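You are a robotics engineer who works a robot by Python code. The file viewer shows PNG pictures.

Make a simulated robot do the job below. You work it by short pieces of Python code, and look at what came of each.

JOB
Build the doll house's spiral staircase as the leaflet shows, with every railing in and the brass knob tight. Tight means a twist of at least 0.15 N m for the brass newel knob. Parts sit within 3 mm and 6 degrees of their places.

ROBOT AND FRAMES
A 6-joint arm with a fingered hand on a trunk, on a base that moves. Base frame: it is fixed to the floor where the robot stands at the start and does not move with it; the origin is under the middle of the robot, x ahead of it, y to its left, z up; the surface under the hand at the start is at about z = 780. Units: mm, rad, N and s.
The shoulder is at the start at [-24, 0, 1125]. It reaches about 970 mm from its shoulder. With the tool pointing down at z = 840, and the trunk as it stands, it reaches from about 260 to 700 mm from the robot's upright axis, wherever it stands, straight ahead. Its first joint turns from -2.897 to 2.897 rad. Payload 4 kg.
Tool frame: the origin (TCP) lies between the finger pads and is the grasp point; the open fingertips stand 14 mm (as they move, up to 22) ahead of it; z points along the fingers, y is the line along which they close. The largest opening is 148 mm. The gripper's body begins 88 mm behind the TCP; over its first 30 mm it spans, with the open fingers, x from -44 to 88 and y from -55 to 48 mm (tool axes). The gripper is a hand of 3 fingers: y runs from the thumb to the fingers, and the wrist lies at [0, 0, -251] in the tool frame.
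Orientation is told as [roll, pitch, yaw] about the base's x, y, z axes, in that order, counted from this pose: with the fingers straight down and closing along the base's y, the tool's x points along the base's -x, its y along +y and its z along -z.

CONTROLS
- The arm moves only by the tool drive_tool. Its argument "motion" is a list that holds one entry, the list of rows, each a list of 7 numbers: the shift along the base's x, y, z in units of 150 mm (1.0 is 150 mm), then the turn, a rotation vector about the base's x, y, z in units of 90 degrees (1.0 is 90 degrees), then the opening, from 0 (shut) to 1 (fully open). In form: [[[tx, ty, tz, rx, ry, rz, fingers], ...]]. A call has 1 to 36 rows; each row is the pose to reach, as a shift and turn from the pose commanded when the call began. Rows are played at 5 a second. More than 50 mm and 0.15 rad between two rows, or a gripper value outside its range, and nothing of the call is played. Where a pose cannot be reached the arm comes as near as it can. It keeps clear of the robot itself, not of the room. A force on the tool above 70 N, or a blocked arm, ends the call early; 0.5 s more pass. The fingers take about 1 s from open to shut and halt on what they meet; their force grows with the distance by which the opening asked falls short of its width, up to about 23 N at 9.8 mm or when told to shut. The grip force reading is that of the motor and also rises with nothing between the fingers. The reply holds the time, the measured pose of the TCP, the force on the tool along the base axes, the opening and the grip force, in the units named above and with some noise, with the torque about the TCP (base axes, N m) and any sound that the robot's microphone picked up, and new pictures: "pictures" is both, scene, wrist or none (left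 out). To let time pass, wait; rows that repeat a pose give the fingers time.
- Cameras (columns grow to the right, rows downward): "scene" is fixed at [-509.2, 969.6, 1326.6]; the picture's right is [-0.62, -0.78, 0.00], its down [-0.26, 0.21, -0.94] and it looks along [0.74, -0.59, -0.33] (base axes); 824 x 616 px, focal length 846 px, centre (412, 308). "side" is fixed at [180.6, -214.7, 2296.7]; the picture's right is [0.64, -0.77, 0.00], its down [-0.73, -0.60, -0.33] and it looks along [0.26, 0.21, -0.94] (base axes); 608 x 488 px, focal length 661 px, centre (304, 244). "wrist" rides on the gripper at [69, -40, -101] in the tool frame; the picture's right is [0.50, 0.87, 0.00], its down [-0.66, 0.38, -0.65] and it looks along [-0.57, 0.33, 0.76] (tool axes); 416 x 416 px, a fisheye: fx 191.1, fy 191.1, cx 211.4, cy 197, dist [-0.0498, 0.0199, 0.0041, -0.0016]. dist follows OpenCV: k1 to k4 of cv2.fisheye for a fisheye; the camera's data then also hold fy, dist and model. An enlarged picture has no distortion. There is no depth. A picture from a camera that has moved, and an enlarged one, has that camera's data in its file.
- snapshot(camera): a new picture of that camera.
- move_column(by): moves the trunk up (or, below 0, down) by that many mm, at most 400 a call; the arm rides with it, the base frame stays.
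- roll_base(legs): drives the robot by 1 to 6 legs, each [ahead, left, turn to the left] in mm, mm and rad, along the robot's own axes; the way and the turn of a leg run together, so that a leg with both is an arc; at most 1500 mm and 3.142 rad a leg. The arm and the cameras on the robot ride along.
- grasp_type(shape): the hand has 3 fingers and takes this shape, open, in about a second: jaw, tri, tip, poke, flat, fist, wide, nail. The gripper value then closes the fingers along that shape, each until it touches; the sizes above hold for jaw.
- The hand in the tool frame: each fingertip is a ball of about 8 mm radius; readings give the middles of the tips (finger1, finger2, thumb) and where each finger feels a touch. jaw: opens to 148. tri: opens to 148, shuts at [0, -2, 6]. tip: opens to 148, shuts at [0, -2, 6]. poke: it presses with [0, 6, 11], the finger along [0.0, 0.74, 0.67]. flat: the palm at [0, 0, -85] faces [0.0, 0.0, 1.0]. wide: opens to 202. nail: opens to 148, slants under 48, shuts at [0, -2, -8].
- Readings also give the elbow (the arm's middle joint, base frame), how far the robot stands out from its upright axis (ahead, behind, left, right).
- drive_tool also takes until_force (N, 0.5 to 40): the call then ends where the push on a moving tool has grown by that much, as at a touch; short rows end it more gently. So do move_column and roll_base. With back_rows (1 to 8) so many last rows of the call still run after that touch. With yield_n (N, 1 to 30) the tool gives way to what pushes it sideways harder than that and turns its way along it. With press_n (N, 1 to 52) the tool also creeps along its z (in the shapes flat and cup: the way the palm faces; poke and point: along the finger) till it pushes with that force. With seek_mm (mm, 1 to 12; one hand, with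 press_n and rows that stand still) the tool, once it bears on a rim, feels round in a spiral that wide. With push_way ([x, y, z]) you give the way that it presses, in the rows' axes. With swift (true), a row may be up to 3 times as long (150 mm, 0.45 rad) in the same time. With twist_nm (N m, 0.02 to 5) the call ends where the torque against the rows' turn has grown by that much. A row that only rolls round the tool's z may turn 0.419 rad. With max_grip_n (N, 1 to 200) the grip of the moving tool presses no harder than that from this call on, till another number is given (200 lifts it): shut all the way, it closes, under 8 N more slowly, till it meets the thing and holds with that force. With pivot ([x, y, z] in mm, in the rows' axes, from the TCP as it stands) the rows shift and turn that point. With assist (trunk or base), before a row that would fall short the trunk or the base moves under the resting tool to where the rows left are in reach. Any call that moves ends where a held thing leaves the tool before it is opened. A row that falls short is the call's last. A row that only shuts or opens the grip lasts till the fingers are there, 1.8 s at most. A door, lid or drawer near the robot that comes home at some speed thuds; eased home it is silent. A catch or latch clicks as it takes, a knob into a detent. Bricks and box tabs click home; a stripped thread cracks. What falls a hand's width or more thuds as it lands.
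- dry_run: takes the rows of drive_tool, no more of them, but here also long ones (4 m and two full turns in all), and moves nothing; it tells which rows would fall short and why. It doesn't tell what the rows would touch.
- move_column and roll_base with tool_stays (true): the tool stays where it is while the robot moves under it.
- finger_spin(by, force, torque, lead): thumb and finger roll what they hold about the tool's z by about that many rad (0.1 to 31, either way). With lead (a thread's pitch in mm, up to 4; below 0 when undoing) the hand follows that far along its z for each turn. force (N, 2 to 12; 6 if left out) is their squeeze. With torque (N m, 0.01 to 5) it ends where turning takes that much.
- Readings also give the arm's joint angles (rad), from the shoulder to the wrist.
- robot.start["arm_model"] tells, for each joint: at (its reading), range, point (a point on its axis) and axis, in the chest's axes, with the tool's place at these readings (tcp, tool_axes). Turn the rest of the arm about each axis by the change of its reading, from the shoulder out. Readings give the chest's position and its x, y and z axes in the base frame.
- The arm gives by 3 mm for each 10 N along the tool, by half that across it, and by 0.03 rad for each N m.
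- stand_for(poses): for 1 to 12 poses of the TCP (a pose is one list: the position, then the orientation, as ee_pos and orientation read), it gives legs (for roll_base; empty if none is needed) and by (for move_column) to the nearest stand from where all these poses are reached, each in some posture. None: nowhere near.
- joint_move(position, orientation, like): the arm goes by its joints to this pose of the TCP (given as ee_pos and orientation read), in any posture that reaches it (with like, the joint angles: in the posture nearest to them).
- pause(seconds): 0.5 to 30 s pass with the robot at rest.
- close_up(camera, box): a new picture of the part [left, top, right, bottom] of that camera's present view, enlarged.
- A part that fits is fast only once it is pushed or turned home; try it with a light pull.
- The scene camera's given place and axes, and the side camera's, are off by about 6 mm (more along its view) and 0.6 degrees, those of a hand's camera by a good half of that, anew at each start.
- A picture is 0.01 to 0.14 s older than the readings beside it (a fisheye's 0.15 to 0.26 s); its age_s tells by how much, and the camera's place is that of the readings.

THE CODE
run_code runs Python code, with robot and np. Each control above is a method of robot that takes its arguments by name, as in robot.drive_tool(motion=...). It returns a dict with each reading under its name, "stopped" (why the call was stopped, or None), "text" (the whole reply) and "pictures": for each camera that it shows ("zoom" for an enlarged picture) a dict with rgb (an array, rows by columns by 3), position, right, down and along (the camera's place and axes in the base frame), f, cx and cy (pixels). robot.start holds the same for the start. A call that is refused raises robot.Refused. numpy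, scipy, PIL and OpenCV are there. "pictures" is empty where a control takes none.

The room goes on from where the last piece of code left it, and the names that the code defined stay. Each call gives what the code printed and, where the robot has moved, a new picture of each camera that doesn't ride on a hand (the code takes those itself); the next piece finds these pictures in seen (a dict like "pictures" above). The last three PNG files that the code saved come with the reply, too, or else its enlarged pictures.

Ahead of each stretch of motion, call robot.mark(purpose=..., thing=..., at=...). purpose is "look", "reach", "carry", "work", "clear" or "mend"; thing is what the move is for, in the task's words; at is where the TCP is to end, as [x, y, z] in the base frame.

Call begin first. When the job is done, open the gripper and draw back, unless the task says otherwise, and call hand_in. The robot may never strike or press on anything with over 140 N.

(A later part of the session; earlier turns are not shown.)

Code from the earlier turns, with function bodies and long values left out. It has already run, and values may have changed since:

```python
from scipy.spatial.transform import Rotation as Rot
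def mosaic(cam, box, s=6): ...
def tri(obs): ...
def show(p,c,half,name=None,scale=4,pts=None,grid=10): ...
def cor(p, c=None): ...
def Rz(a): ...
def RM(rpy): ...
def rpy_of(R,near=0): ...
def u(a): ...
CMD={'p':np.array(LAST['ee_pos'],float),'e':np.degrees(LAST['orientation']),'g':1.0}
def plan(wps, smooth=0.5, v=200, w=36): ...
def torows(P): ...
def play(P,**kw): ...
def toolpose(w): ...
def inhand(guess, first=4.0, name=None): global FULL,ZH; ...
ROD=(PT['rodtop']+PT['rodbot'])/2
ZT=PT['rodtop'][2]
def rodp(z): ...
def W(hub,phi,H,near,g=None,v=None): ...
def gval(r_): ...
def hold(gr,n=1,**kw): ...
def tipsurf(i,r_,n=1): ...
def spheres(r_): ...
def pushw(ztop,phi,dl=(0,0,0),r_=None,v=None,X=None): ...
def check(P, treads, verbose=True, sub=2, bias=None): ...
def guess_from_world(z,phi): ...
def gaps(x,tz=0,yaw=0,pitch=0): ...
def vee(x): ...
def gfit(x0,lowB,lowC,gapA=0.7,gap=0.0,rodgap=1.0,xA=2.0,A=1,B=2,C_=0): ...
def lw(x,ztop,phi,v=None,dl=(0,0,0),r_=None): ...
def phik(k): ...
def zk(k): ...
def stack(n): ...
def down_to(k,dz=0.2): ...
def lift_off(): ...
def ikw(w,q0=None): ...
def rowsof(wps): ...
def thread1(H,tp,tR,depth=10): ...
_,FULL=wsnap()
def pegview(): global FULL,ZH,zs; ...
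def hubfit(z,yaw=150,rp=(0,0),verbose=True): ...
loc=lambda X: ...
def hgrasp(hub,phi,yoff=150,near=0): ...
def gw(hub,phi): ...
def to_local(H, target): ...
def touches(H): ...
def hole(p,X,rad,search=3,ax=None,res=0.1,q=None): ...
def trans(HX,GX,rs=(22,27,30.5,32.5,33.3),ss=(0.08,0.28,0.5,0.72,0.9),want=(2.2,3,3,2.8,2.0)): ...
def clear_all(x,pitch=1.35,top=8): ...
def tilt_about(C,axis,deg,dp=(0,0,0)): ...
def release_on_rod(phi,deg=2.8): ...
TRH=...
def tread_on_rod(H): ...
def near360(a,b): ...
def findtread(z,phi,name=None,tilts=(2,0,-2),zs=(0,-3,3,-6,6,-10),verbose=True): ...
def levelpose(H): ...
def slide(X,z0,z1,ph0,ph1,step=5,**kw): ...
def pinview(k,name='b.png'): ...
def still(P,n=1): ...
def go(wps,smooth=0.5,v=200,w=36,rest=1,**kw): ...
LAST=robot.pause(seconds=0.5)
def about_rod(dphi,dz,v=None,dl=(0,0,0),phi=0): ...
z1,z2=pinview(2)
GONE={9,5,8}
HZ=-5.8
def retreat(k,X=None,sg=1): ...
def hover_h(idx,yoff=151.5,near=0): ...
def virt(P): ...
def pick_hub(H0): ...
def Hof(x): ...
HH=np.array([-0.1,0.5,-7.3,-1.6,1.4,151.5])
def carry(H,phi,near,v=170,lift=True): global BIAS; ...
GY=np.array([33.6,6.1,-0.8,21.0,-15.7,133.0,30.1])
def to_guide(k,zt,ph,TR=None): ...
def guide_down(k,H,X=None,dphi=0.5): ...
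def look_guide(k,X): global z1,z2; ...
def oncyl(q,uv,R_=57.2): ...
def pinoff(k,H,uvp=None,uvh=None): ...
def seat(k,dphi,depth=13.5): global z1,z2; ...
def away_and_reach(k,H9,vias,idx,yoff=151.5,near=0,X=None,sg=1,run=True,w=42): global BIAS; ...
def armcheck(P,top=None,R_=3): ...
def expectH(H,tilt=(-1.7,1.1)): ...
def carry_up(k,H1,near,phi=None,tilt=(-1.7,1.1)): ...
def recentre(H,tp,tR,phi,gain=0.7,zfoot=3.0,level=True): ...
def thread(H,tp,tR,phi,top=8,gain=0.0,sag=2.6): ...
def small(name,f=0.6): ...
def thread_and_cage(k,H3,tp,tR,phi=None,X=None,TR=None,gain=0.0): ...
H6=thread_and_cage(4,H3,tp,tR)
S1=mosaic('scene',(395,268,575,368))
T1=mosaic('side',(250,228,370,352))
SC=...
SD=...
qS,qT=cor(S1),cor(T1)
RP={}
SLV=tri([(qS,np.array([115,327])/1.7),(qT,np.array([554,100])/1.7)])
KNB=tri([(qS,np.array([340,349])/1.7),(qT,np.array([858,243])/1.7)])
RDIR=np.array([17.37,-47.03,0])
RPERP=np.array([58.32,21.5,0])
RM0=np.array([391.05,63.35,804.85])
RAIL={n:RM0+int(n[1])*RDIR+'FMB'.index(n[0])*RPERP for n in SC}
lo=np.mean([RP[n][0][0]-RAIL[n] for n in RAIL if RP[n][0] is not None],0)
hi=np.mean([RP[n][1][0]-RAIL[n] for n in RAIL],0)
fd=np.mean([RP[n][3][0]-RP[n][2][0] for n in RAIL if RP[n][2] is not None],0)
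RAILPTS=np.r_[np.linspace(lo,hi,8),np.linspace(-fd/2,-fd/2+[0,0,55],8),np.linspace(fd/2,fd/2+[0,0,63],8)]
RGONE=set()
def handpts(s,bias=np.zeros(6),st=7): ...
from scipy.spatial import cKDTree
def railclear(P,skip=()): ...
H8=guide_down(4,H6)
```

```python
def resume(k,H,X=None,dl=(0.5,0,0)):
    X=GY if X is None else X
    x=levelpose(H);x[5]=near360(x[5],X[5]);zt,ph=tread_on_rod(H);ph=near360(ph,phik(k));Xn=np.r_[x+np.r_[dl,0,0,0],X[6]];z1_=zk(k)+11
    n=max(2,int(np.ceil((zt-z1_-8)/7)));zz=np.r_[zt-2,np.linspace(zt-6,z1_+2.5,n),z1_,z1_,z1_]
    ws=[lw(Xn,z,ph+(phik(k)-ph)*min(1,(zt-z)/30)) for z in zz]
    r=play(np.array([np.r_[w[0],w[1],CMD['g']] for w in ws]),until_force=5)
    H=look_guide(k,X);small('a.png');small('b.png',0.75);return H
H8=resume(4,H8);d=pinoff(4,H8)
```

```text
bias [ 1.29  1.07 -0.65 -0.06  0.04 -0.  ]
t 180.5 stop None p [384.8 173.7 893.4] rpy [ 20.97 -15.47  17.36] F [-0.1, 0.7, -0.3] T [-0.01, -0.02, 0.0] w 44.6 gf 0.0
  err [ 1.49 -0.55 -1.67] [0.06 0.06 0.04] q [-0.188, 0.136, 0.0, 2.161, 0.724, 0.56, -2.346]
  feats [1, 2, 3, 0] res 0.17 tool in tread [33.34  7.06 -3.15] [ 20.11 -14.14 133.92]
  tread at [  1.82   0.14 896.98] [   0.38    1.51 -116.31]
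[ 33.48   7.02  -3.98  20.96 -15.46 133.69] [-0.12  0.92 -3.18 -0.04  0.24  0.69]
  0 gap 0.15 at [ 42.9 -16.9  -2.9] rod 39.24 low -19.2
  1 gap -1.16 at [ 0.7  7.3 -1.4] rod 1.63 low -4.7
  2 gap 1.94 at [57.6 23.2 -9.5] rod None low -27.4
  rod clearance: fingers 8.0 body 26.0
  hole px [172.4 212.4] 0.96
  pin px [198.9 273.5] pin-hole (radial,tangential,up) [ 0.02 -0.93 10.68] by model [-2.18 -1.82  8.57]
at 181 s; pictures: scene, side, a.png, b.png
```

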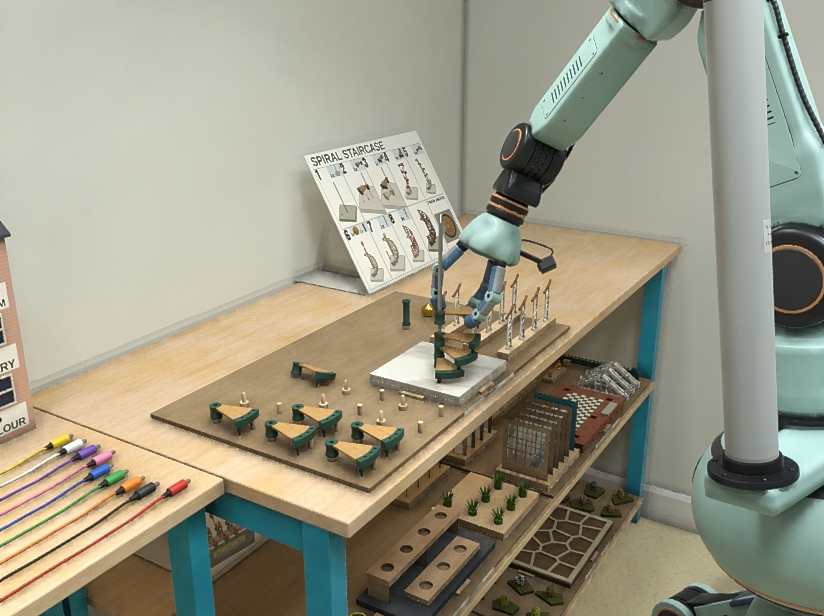

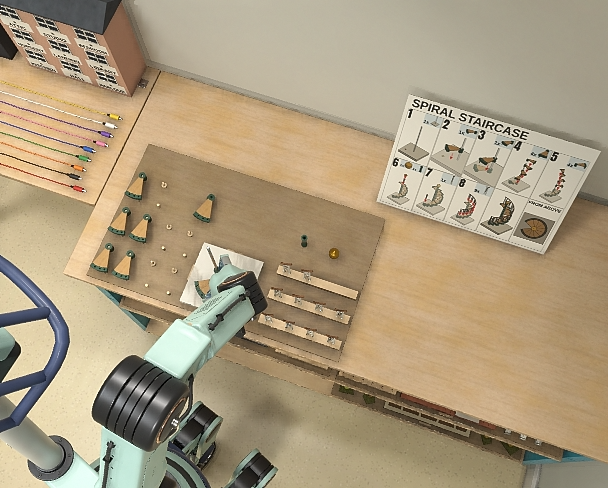

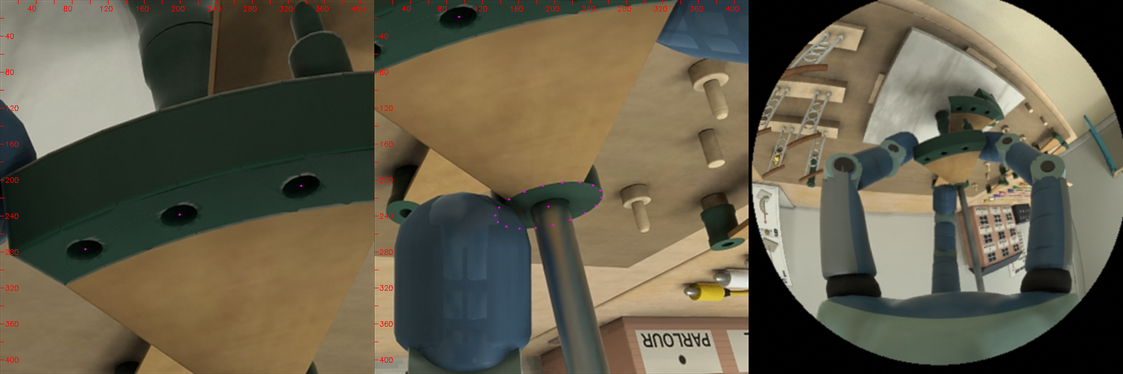

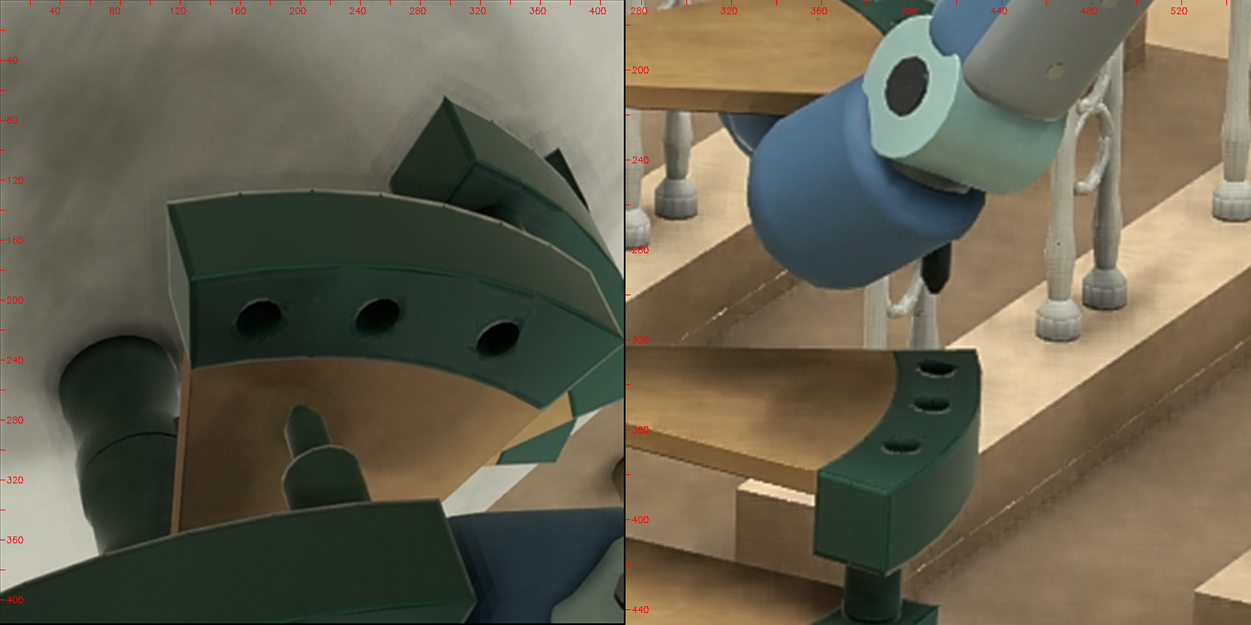

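```python
def seat(k,H,dphi,h,lift=None,extra=0.8):
    # h: height of the pin's tip over the hole; the hand tips up at the end if finger 1 hangs too low
    x=levelpose(H);lift=np.clip((-1.3-x[2])*1.4,0,4.5) if lift is None else lift
    tp,tR=toolpose(FULL);hub=tp+tR@H[0]-(tp-CMD['p']);ph=phik(k)
    def wp(dz,tl,v):
        Q=Rz(dphi)@Rot.from_rotvec(-np.radians(tl)*u(ph+90)).as_matrix()
        return (hub+Q@(CMD['p']-hub)+[0,0,dz],rpy_of(Q@RM(CMD['e']),CMD['e'][2]),None,v)
    pit=max(0,Rot.from_matrix(tR@H[1]).as_euler('xyz',degrees=True)[1])
    wps=[wp(-max(h-2,1),0,10),wp(-h-3,0,8),wp(-h-7-pit-extra,lift,8)]
    r=go(wps,0.2,w=6,until_force=2.5,rest=0);print(r.get('touch'))
    global z1,z2
    H=findtread(zk(k),phik(k),None,tilts=(0,2,-2));print('want',zk(k),near360(phik(k),0));z1,z2=pinview(k);small('b.png',0.6);return H
H9=seat(4,H8,1.0,8.3)
```

```text
t 183.1 stop None p [385.2 172.5 879.2] rpy [ 18.16 -13.01  19.08] F [-0.1, 0.4, -0.1] T [0.0, -0.01, 0.02] w 44.6 gf 0.1
  err [ 1.39 -1.44 -0.46] [ 0.11 -0.01  0.05] q [-0.216, 0.173, 0.0, 2.135, 0.606, 0.548, -2.238]
None
  feats [1, 2, 3, 0] res 0.43 tool in tread [33.81  6.71 -2.1 ] [ 18.4  -13.21 133.7 ]
  tread at [ -0.64  -0.4  880.43] [   0.04   -0.26 -114.61]
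want 879.8664829286944 -114.69999999999999
at 183 s; pictures: scene, side, b.png
```

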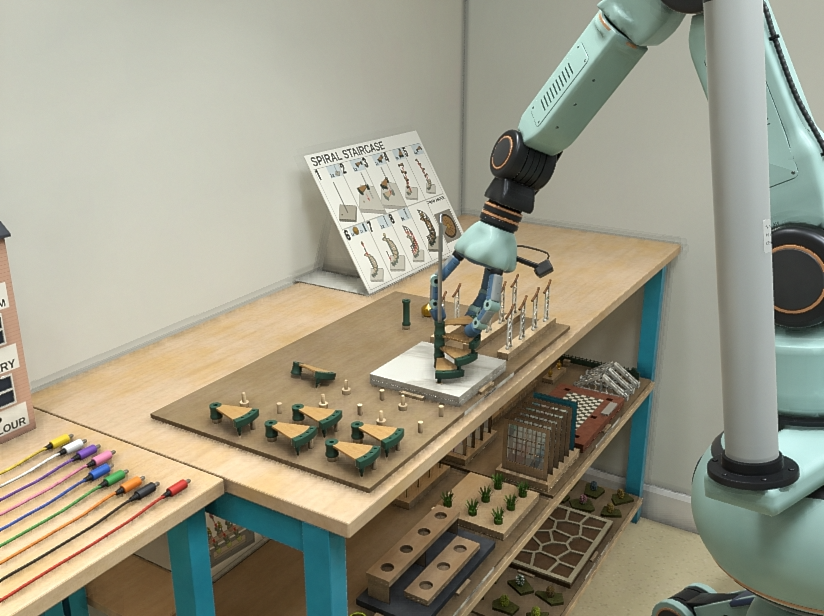

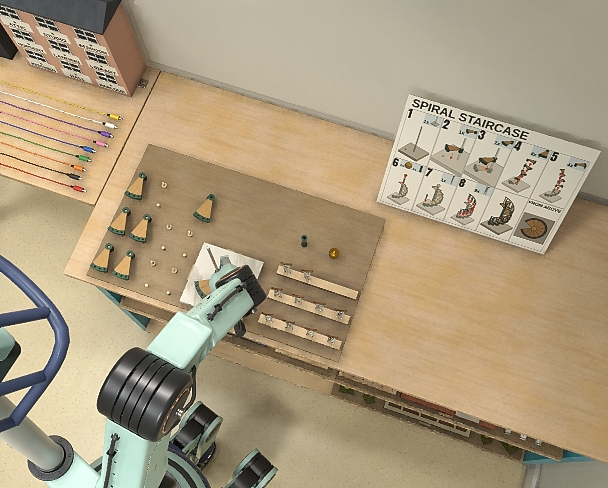

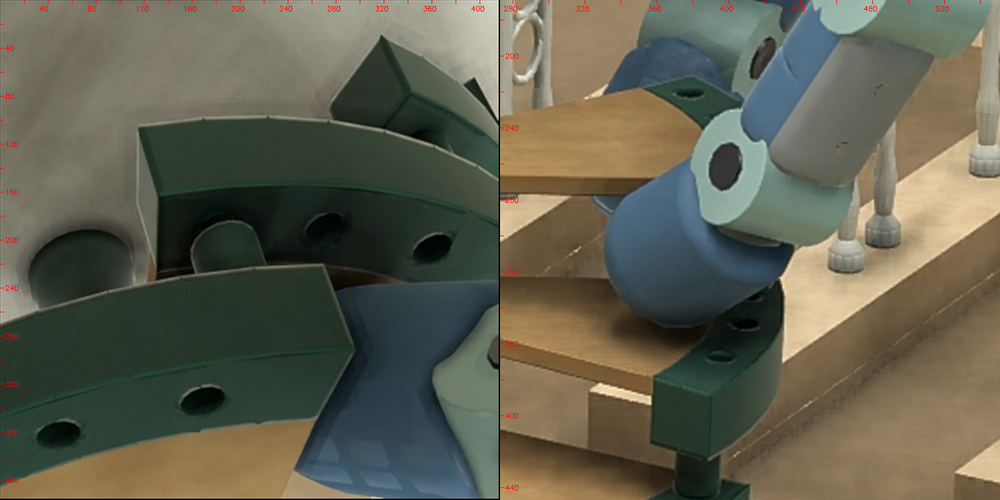

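```python
GONE|={4,1}
GY[6]=29.6;GY[0]=33.3
Xs=np.r_[levelpose(H9),30]
vias=[(np.array([338,150,925.]),np.array([10,-7,10.]),gval(28)),(np.array([308,215,920.]),np.array([3,-2,0.]),gval(23)),(np.array([330,340,890.]),np.array([0,0,-8.]),gval(21))]
H0=away_and_reach(4,H9,vias,3,X=Xs)
if H0 is not None: small('a.png');small('b.png',0.7)
```

```text
bias [ 1.29  1.12 -0.82  0.13 -0.07  0.11]
retreat [[2.0, 3.0, 4.1, 7.3, 12.6], [-0.3, 0.7, 2.7, 9.3, 16.5]]
way 14 [10.3 21.6]
t 184.4 stop None p [378.8 153.9 914.6] rpy [ 18.28 -13.12  19.08] F [-0.6, 0.2, 0.6] T [0.0, -0.01, 0.02] w 53.7 gf 0.0
  err [ 0.6   1.61 -0.13] [ 0.23 -0.13  0.14] q [-0.169, 0.084, 0.0, 2.135, 0.552, 0.642, -2.206]
t 187.4 stop None p [397.2 453.5 833.3] rpy [ 0.11 -0.11 -8.42] F [0.2, 0.2, -0.5] T [-0.01, -0.01, 0.01] w 24.7 gf 0.1
  err [ 0.71 -0.9  -1.84] [ 0.11 -0.11 -0.2 ] q [-0.827, 0.754, 0.0, 1.241, -0.164, 1.023, -0.522]
  tread holes [(0, 0.96), (1, 0.98), (2, 0.97), (3, 0.95)] res 0.22
  tool in tread [ 0.27  1.5  18.97] [ -0.8   -0.16 151.41]
at 187 s; pictures: scene, side, a.png, b.png
```

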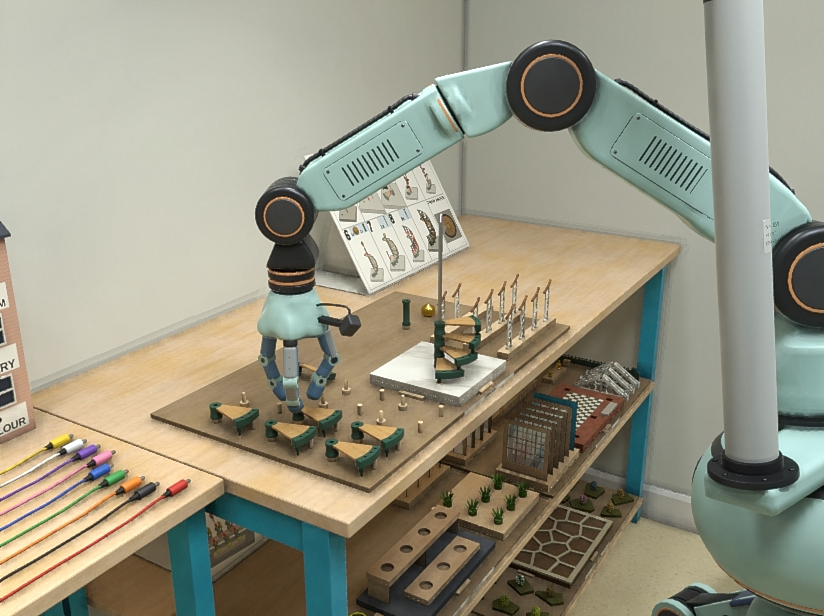

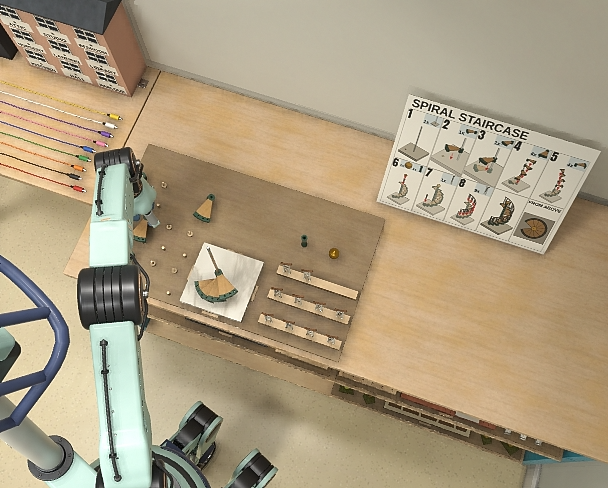

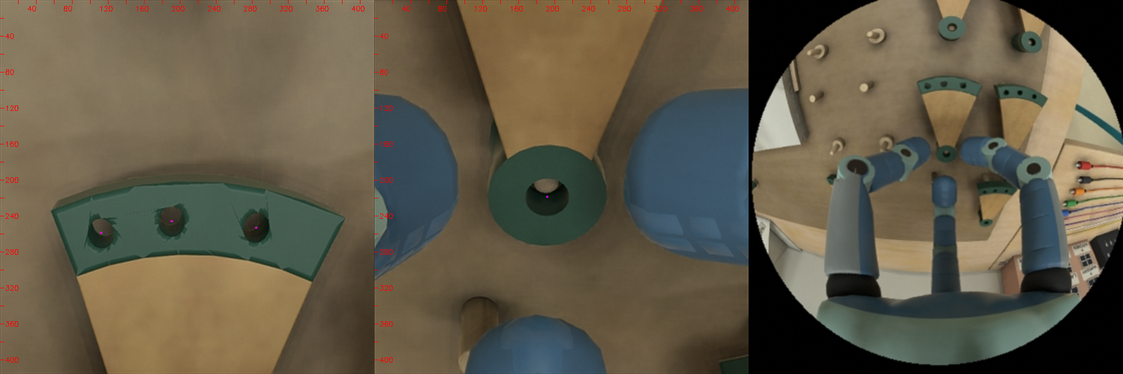

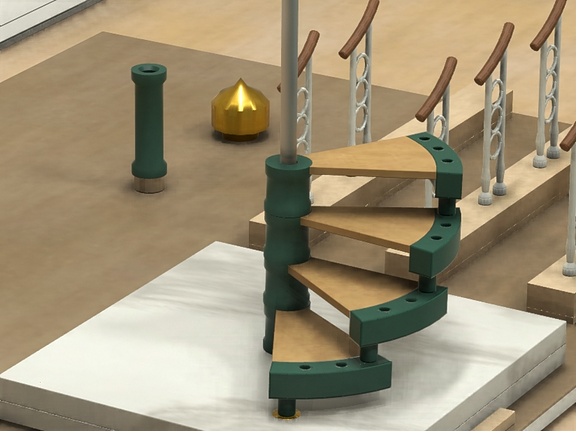

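```python
def pick_hub(H0,aim=(1.0,0.5)):
    d=to_local(H0,[aim[0],aim[1],HZ+0.3])
    r=go([(CMD['p']+d,None,None,45)],0.3)
    H=inhand((np.array([0,0,HZ]),H0[1]));x=-H[1].T@H[0]
    if np.hypot(*x[:2])>2.2 or abs(x[2]-HZ)>1.8: print('off');return None
    hold(0,max_grip_n=10);H=inhand(H,name='a.png');touches(H)
    return H if all(t is not None for t in LAST.get('touch',[None])) else None
H1=pick_hub(H0)
if H1 is not None:
    H3,tp,tR=carry_up(5,H1,67,tilt=(-1.7,1.6));small('a.png');small('b.png')
```

```text
t 188.7 stop None p [396.1 454.8 810. ] rpy [ 0.11 -0.23 -8.42] F [0.0, -0.1, 0.1] T [0.03, 0.04, 0.0] w 24.7 gf 0.0
  err [ 0.59 -0.63 -0.67] [ 0.11 -0.23 -0.2 ] q [-0.826, 0.789, 0.0, 1.25, -0.168, 0.977, -0.515]
  tread holes [(0, 0.96), (1, 0.98), (2, 0.96), (3, 0.96)] res 0.05
  tool in tread [-0.33 -1.14 -4.26] [ -0.35  -0.21 151.41]
t 190.1 stop None p [396.3 454.4 810.2] rpy [ 0.11 -0.23 -8.42] F [0.6, -1.5, -0.6] T [0.01, -0.02, -0.01] w 11.2 gf 10.2
  err [ 0.79 -1.03 -0.47] [ 0.11 -0.23 -0.2 ] q [-0.826, 0.789, 0.0, 1.25, -0.168, 0.977, -0.515]
  tread holes [(0, 0.96), (1, 0.97), (2, 0.96), (3, 0.96)] res 0.29
  tool in tread [-0.64 -0.37 -7.15] [ -0.79  -0.01 149.29]
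  tip radii [12.1 13.2 13.6] touch in tread [[3.8, -6.8, -13.9], [-8.4, -0.1, -13.1], [4.0, 7.1, -13.6]]
20 hand-rod [85. 65. 43. 24. 16.  9.  4.  3.] tread-rod [47, 27, 19, 30, 22, 16, 12, 10]
  arm-rod 120.0 ik res 0.0 q min [-0.83  0.11  0.    1.23 -0.17  0.99 -2.13] max [-0.54  0.79  0.    1.59 -0.14  1.37 -0.52]
t 194.4 stop None p [ 393.1  207.1 1062.5] rpy [-1.95  1.49 64.4 ] F [-0.4, 0.8, 0.0] T [0.02, 0.01, 0.02] w 11.2 gf 10.3
  err [ 0.32 -1.88 -0.25] [-0.25 -0.11 -0.19] q [-0.536, 0.11, 0.0, 1.588, -0.145, 1.29, -2.126]
  tread holes [(0, 0.99), (1, 0.98), (2, 0.97), (3, 0.97)] res 0.5
  tool in tread [-0.85 -0.63 -7.24] [ -1.04   1.43 149.01]
  tip radii [13.2 12.5 13.6] touch in tread [[4.2, -6.7, -12.9], [-9.1, 0.0, -13.7], [4.8, 6.5, -13.2]]
  fuse [('scene', 0, 0.93), ('side', 1, 0.96), ('side', 2, 0.95)] x [ 0.33  0.33 -0.09 -0.06  0.    0.12] res 0.5
  hub-rod [ 1.36 -0.37] z 1068.89 foot-rod [ 1.56 -0.56] tread rpy [  0.59  -0.67 -84.46]
at 194 s; pictures: scene, side, a.png, b.png
```

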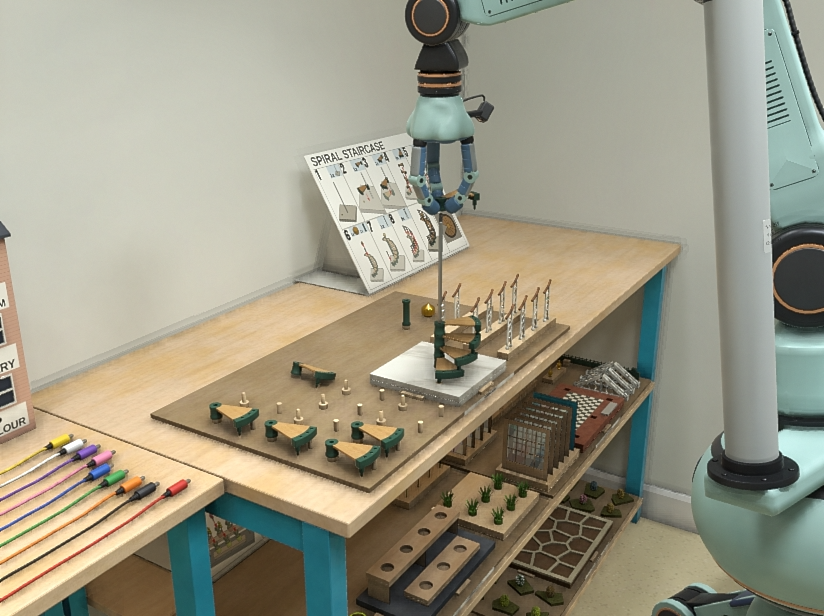

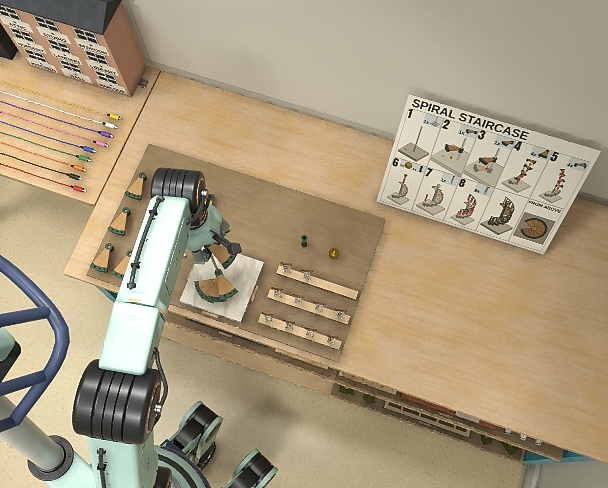

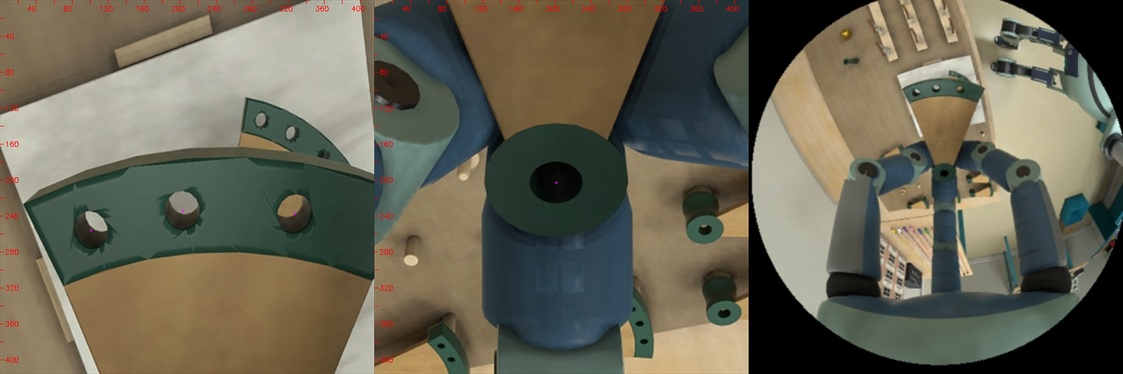

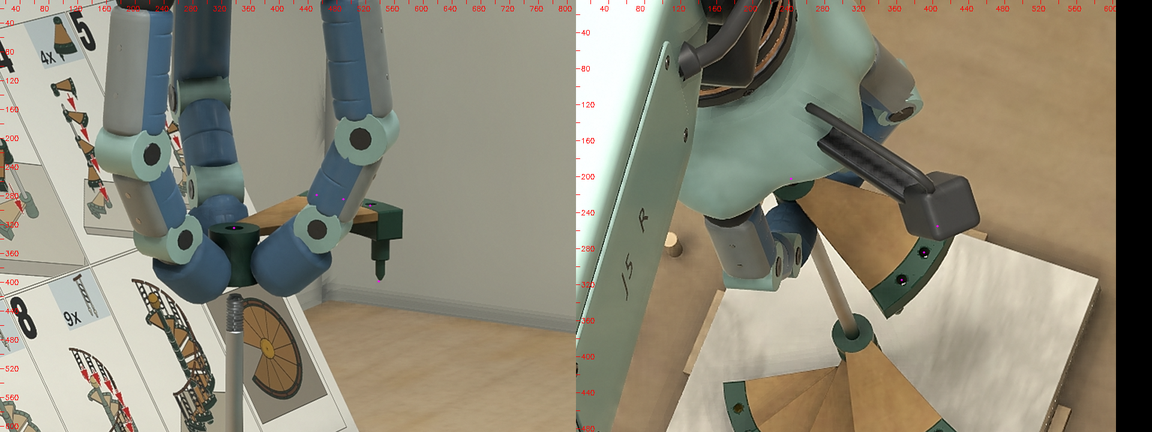

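```python
def footoff(H,tp,tR): return ((tp+tR@H[0]-18*(tR@H[1])[:,2])-ROD)[:2]
H3,tp,tR=recentre(H3,tp,tR,phik(5),gain=0.85,zfoot=2.3,level=False)
small('b.png')
if np.hypot(*footoff(H3,tp,tR))<0.9: H6=thread_and_cage(5,H3,tp,tR)
```

```text
t 195.5 stop None p [ 392.4  208.8 1060.5] rpy [-1.95  1.49 64.4 ] F [0.0, -0.6, -0.3] T [0.03, 0.01, 0.0] w 11.3 gf 10.4
  err [ 0.95 -0.66 -0.26] [-0.25 -0.11 -0.19] q [-0.541, 0.108, 0.0, 1.595, -0.147, 1.283, -2.119]
  tread holes [(0, 0.99), (1, 0.98), (2, 0.97), (3, 0.97)] res 0.34
  tool in tread [-0.85 -0.66 -7.25] [ -0.8    1.48 149.04]
  fuse [('scene', 0, 0.9), ('side', 1, 0.98), ('side', 2, 0.97)] x [-0.06  0.91 -0.48 -0.03 -0.    0.05] res 0.2
  hub-rod [0.   0.67] z 1066.66 foot-rod [0.32 0.45] tread rpy [  0.93  -0.79 -84.63]
t 197.6 stop None p [ 391.   210.  1033.4] rpy [-0.23 -1.03 64.8 ] F [0.1, -1.9, 0.4] T [0.01, 0.0, -0.01] w 12.4 gf 10.1
  err [-0.46  0.62  0.7 ] [-0.26  0.29  0.21] q [-0.504, 0.11, 0.0, 1.67, -0.091, 1.182, -2.173]
  feats [1, 2, 3, 0] res 0.38 tool in tread [-1.29 -0.95 -7.7 ] [ -0.75   1.13 148.73]
  tip radii [13.2 12.7 15.6] touch in tread [[4.7, -7.2, -12.9], [-8.6, 0.1, -13.9], [4.6, 7.4, -13.1]]
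hub [ 0.41 -0.51 -5.45] [  0.55   2.12 -83.95]
  bias [ 0.53  0.32  0.75 -0.15  0.35  0.19]
t 200.6 stop None p [ 403.9  174.9 1037.5] rpy [ 21.14 -15.93  48.93] F [-0.5, -0.7, -0.8] T [0.01, -0.01, 0.02] w 51.3 gf 0.0
  err [ 1.64  0.32 -0.86] [-0.01  0.12  0.06] q [-0.159, 0.101, 0.0, 1.721, 0.459, 1.208, -2.501]
  feats [1, 2, 3, 0] res 0.14 tool in tread [33.27  7.12 -1.37] [ 19.87 -14.34 133.62]
  tread at [   0.02   -0.4  1039.86] [  0.44   1.99 -84.33]
[ 33.52   7.06  -2.47  21.06 -16.03 133.3 ] [ 0.22  0.96 -1.67  0.06 -0.33  0.3 ]
at 201 s; pictures: scene, side, b.png, a.png
```

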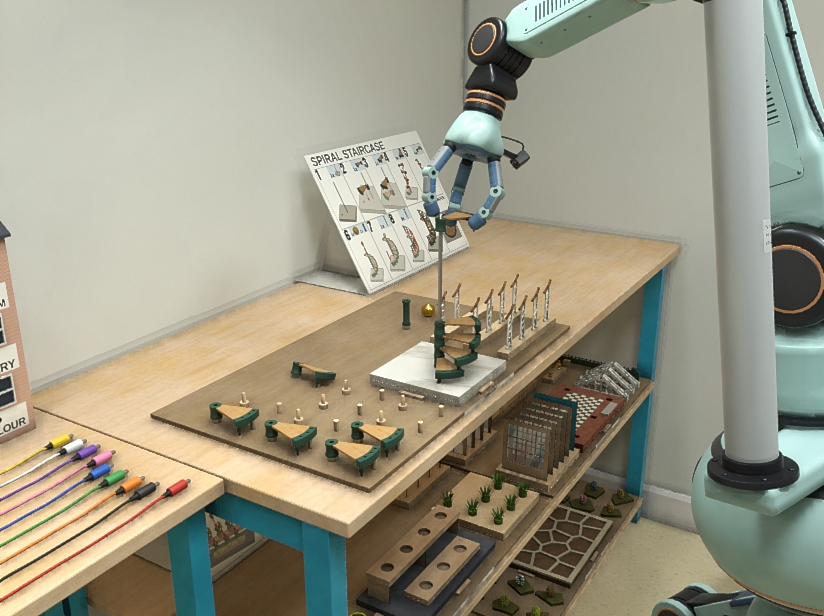

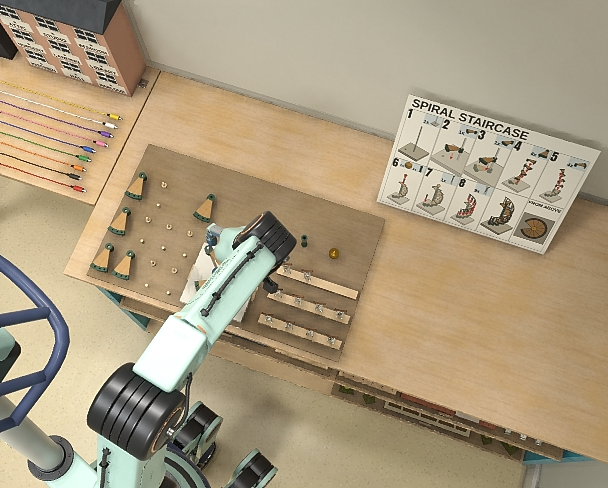

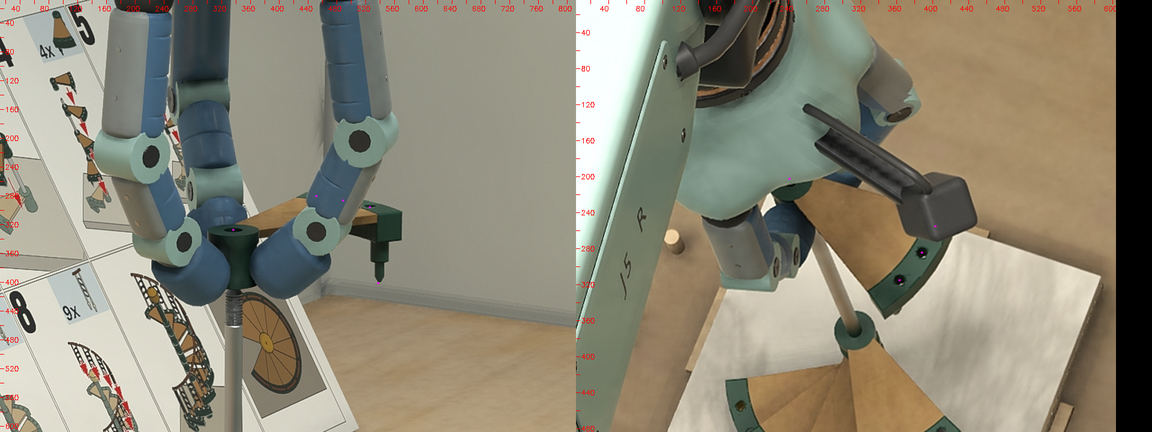

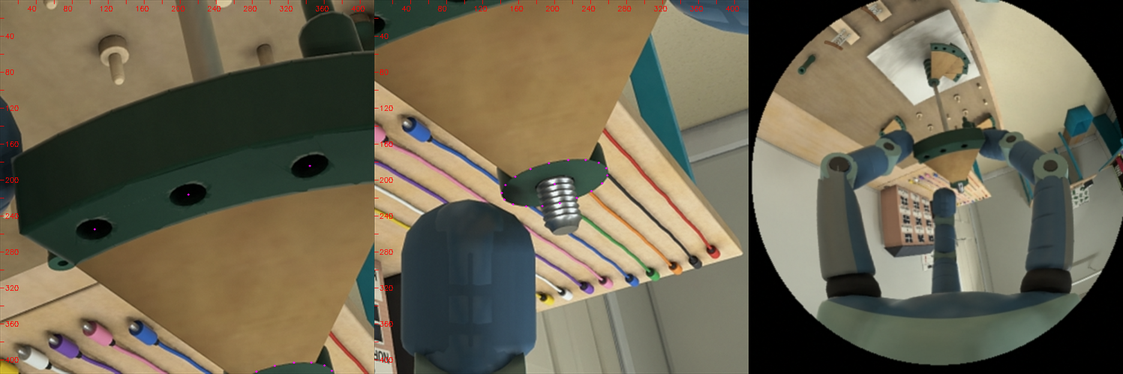

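```python
GY[2]=-1.4
H8=guide_down(5,H6);small('a.png');small('b.png',0.75);d=pinoff(5,H8)
```

```text
bias [ 1.17  1.33 -0.91 -0.09  0.02  0.11]
t 207.2 stop None p [402.8 172.9 907.3] rpy [ 21.08 -15.58  49.05] F [0.1, 0.3, 0.6] T [0.02, 0.01, -0.01] w 40.7 gf 0.2
  err [ 1.45 -1.82 -0.58] [-0.01  0.14  0.35] q [-0.152, 0.267, 0.0, 1.888, 0.541, 0.922, -2.683]
None
  feats [1, 2, 3, 0] res 0.32 tool in tread [34.12  6.58 -4.03] [ 21.   -16.66 134.08]
  tread at [  1.3   -0.62 911.13] [ -0.81  -0.74 -85.18]
[ 34.05   6.65  -3.68  21.04 -15.56 134.07] [ 0.75  0.55 -2.28  0.04  0.14  1.07]
  0 gap -0.09 at [ 49.3 -18.6  -8.9] rod 42.01 low -21.0
  1 gap -1.33 at [ 1.   7.  -1.5] rod 0.95 low -4.3
  2 gap 1.96 at [58.  23.3 -9.4] rod None low -28.4
  rod clearance: fingers 6.4 body 30.3
  hole px [178.5 205.4] 0.97
  pin px [192.8 248.3] pin-hole (radial,tangential,up) [ 0.   -0.12  7.14] by model [ 0.05 -0.1   7.19]
at 207 s; pictures: scene, side, a.png, b.png
```

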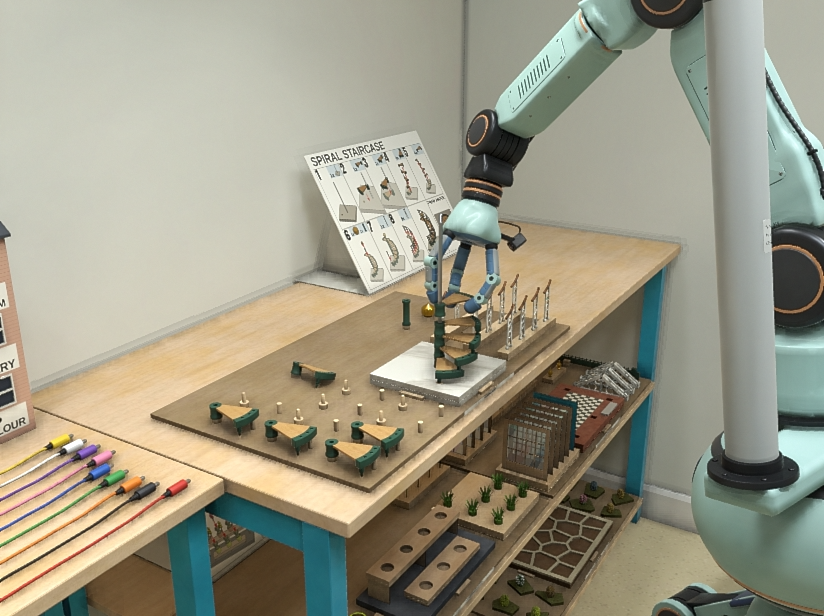

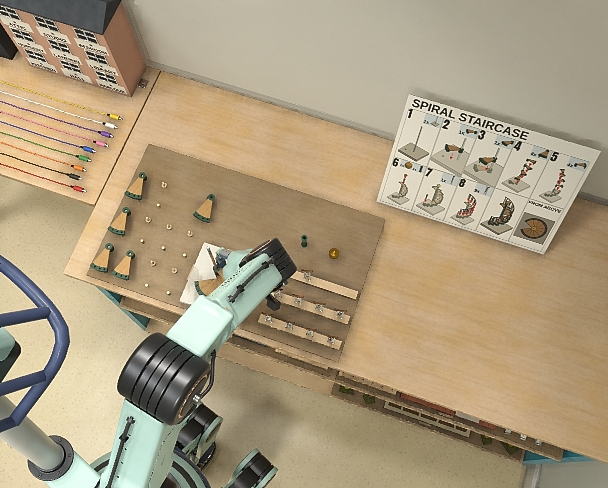

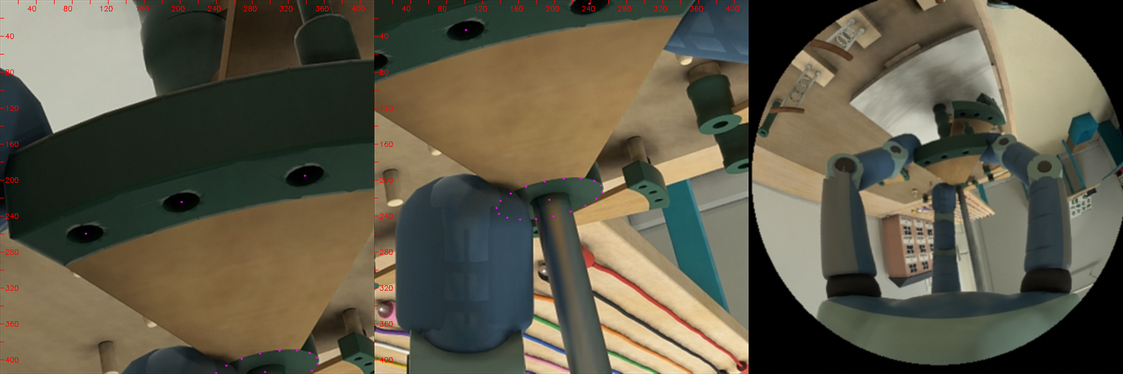

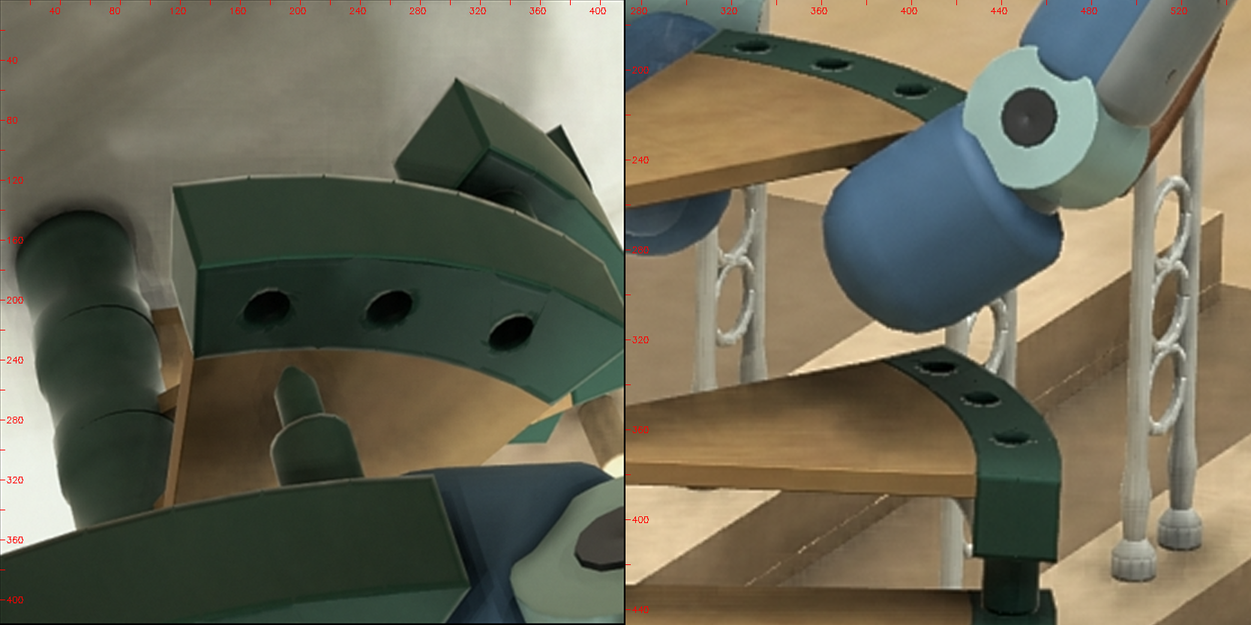

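```python
def seat(k,H,dphi,h,lift=None,extra=1.3):
    x=levelpose(H);lift=np.clip((-1.3-x[2])*1.4+1.2,0,5) if lift is None else lift
    tp,tR=toolpose(FULL);hub=tp+tR@H[0]-(tp-CMD['p']);ph=phik(k);zt=(tp+tR@H[0])[2]
    def wp(dz,tl,v,g=None):
        Q=Rz(dphi)@Rot.from_rotvec(-np.radians(tl)*u(ph+90)).as_matrix()
        return (hub+Q@(CMD['p']-hub)+[0,0,dz],rpy_of(Q@RM(CMD['e']),CMD['e'][2]),g,v)
    pit=Rot.from_matrix(tR@H[1]).as_euler('xyz',degrees=True)[1]
    P=plan([wp(-max(h-2,1),0,10),wp(-h-3.5,0,8)],0.2,w=6);c=virt(P)
    CMD.update(c);w=wp(-h-7-pit-extra,lift,8);a=P[-1].copy();b=np.r_[w[0],w[1],gval(32.3)];a[6]=b[6]
    P=np.r_[P,[a+(b-a)*t for t in (0.3,0.6,0.85,1)]]
    r=play(P,until_force=2.5);print(r.get('touch'))
    global z1,z2
    H=findtread(zk(k),phik(k),None,tilts=(0,2,-2));print('want',zk(k),near360(phik(k),0));z1,z2=pinview(k);small('b.png',0.6);return H
H9=seat(5,H8,0.3,6.8)
```

```text
t 209.7 stop None p [403.1 173.5 895.5] rpy [ 17.7  -12.66  49.85] F [0.3, -0.9, 0.4] T [0.02, -0.01, 0.0] w 47.2 gf 0.0
  err [ 1.56 -1.09 -0.73] [-0.01 -0.08  0.03] q [-0.194, 0.274, 0.0, 1.89, 0.45, 0.873, -2.59]
[None, [-23.6, 20.1, 9.8], None]
  feats [1, 2, 3, 0] res 0.26 tool in tread [34.23  6.94 -3.28] [ 17.42 -12.12 133.78]
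  tread at [ -0.58  -0.39 898.  ] [  0.32   0.52 -83.92]
want 897.8664829286944 -84.69999999999999
at 210 s; pictures: scene, side, b.png
```

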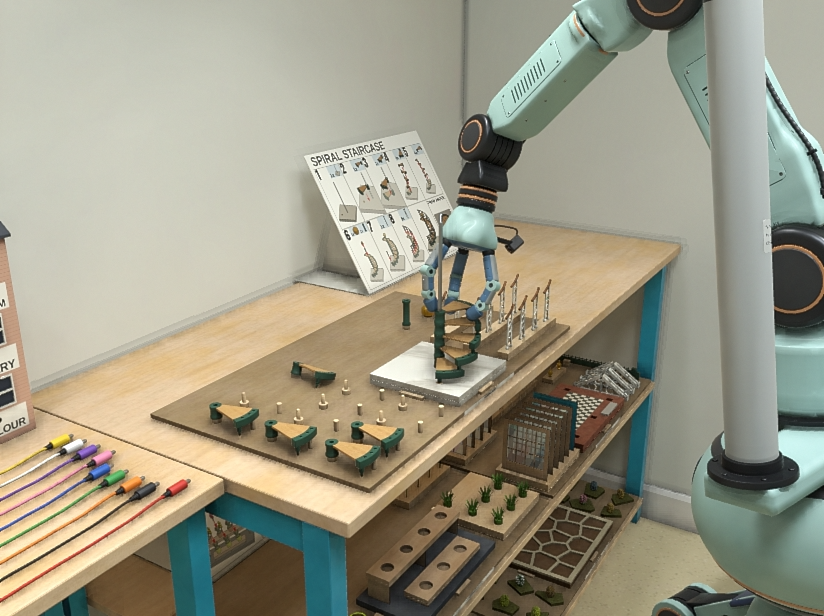

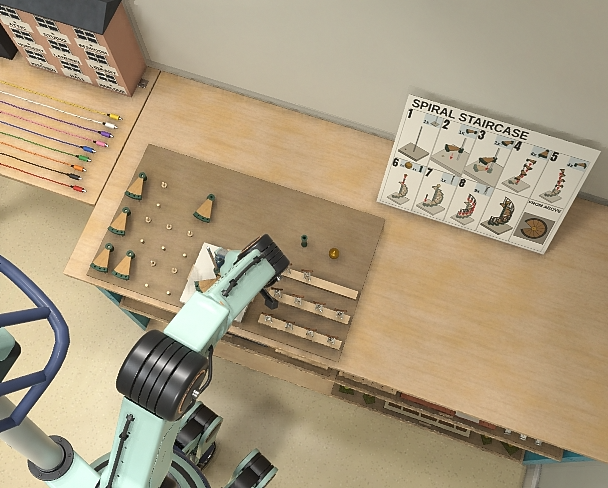

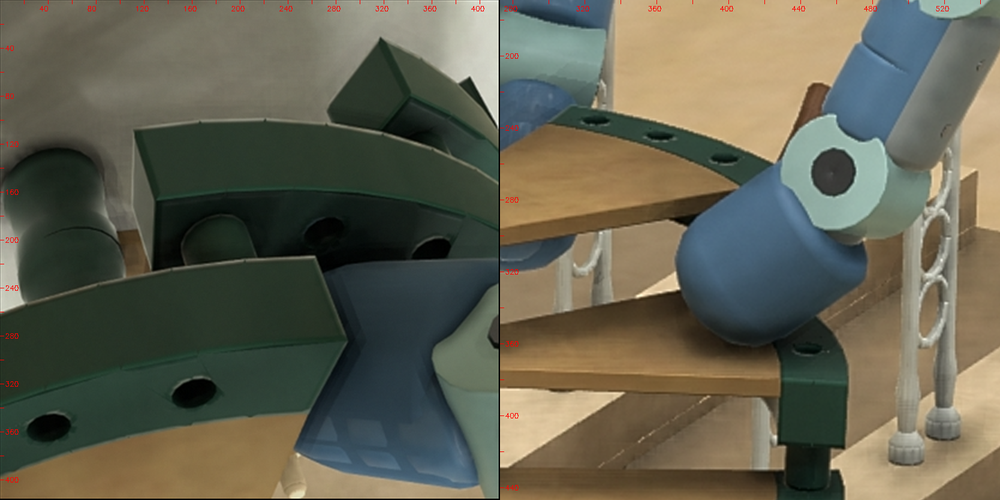

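```python
GONE|={3}
Xs=np.r_[levelpose(H9),32]
vias=[(np.array([375,128,942.]),np.array([11,-8,36.]),gval(28)),(np.array([318,160,938.]),np.array([4,-3,18.]),gval(23)),(np.array([295,260,915.]),np.array([0,0,2.]),gval(21)),(np.array([300,360,880.]),np.array([0,0,-7.]),gval(21))]
H0=away_and_reach(5,H9,vias,7,X=Xs)
if H0 is not None: small('a.png');small('b.png',0.7)
kk=6;wps=[W(rodp(ZT+24),phik(kk),Hof(HH),97,0),W(rodp(ZT-8),phik(kk),Hof(HH),97,0)]+[lw(x,1038,phik(kk)) for x in TRH]+[lw(GY,z,phik(kk)+2) for z in np.linspace(1038,zk(kk),8)]
print(robot.dry_run(motion=[torows(rowsof(wps))])['text']);_=armcheck(rowsof(wps))
```

```text
bias [ 2.05  0.62 -1.26 -0.14 -0.13  0.01]
retreat [[2.7, 3.7, 6.5, 12.4], [0.2, 0.3, 5.2, 14.1]]
way 15 [13.2 20.7]
t 210.9 stop None p [408.3 152.8 931. ] rpy [ 17.59 -12.66  49.27] F [0.0, -0.2, -0.3] T [0.0, -0.03, 0.01] w 52.6 gf 0.1
  err [ 1.2  -0.11 -0.57] [-0.13 -0.08  0.24] q [-0.145, 0.222, 0.0, 1.848, 0.424, 0.972, -2.58]
t 214.3 stop None p [306.6 420.2 833.8] rpy [ 0.06 -0.06 -8.02] F [-0.7, -0.3, 0.0] T [-0.05, 0.0, -0.02] w 25.8 gf 0.1
  err [ 2.36 -0.13 -1.34] [ 0.06 -0.06  0.2 ] q [-0.909, 0.562, 0.0, 1.644, -0.202, 0.827, -0.393]
  tread holes [(0, 0.98), (1, 0.97), (2, 0.98), (3, 0.96)] res 0.21
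  tool in tread [-1.88  0.63 18.66] [ -0.18   0.24 151.71]
every row is in reach
fingertips at the last pose, as now bent (base frame): [[405.0, 171.0, 907.0], [410.0, 205.0, 917.0], [437.0, 186.0, 901.0]]
  arm-rod 106.0 ik res 0.0 q min [-0.53  0.1   0.    1.43 -0.14  1.18 -2.98] max [-0.21  0.42  0.    1.67  0.36  1.49 -2.69]
at 214 s; pictures: scene, side, a.png, b.png
```

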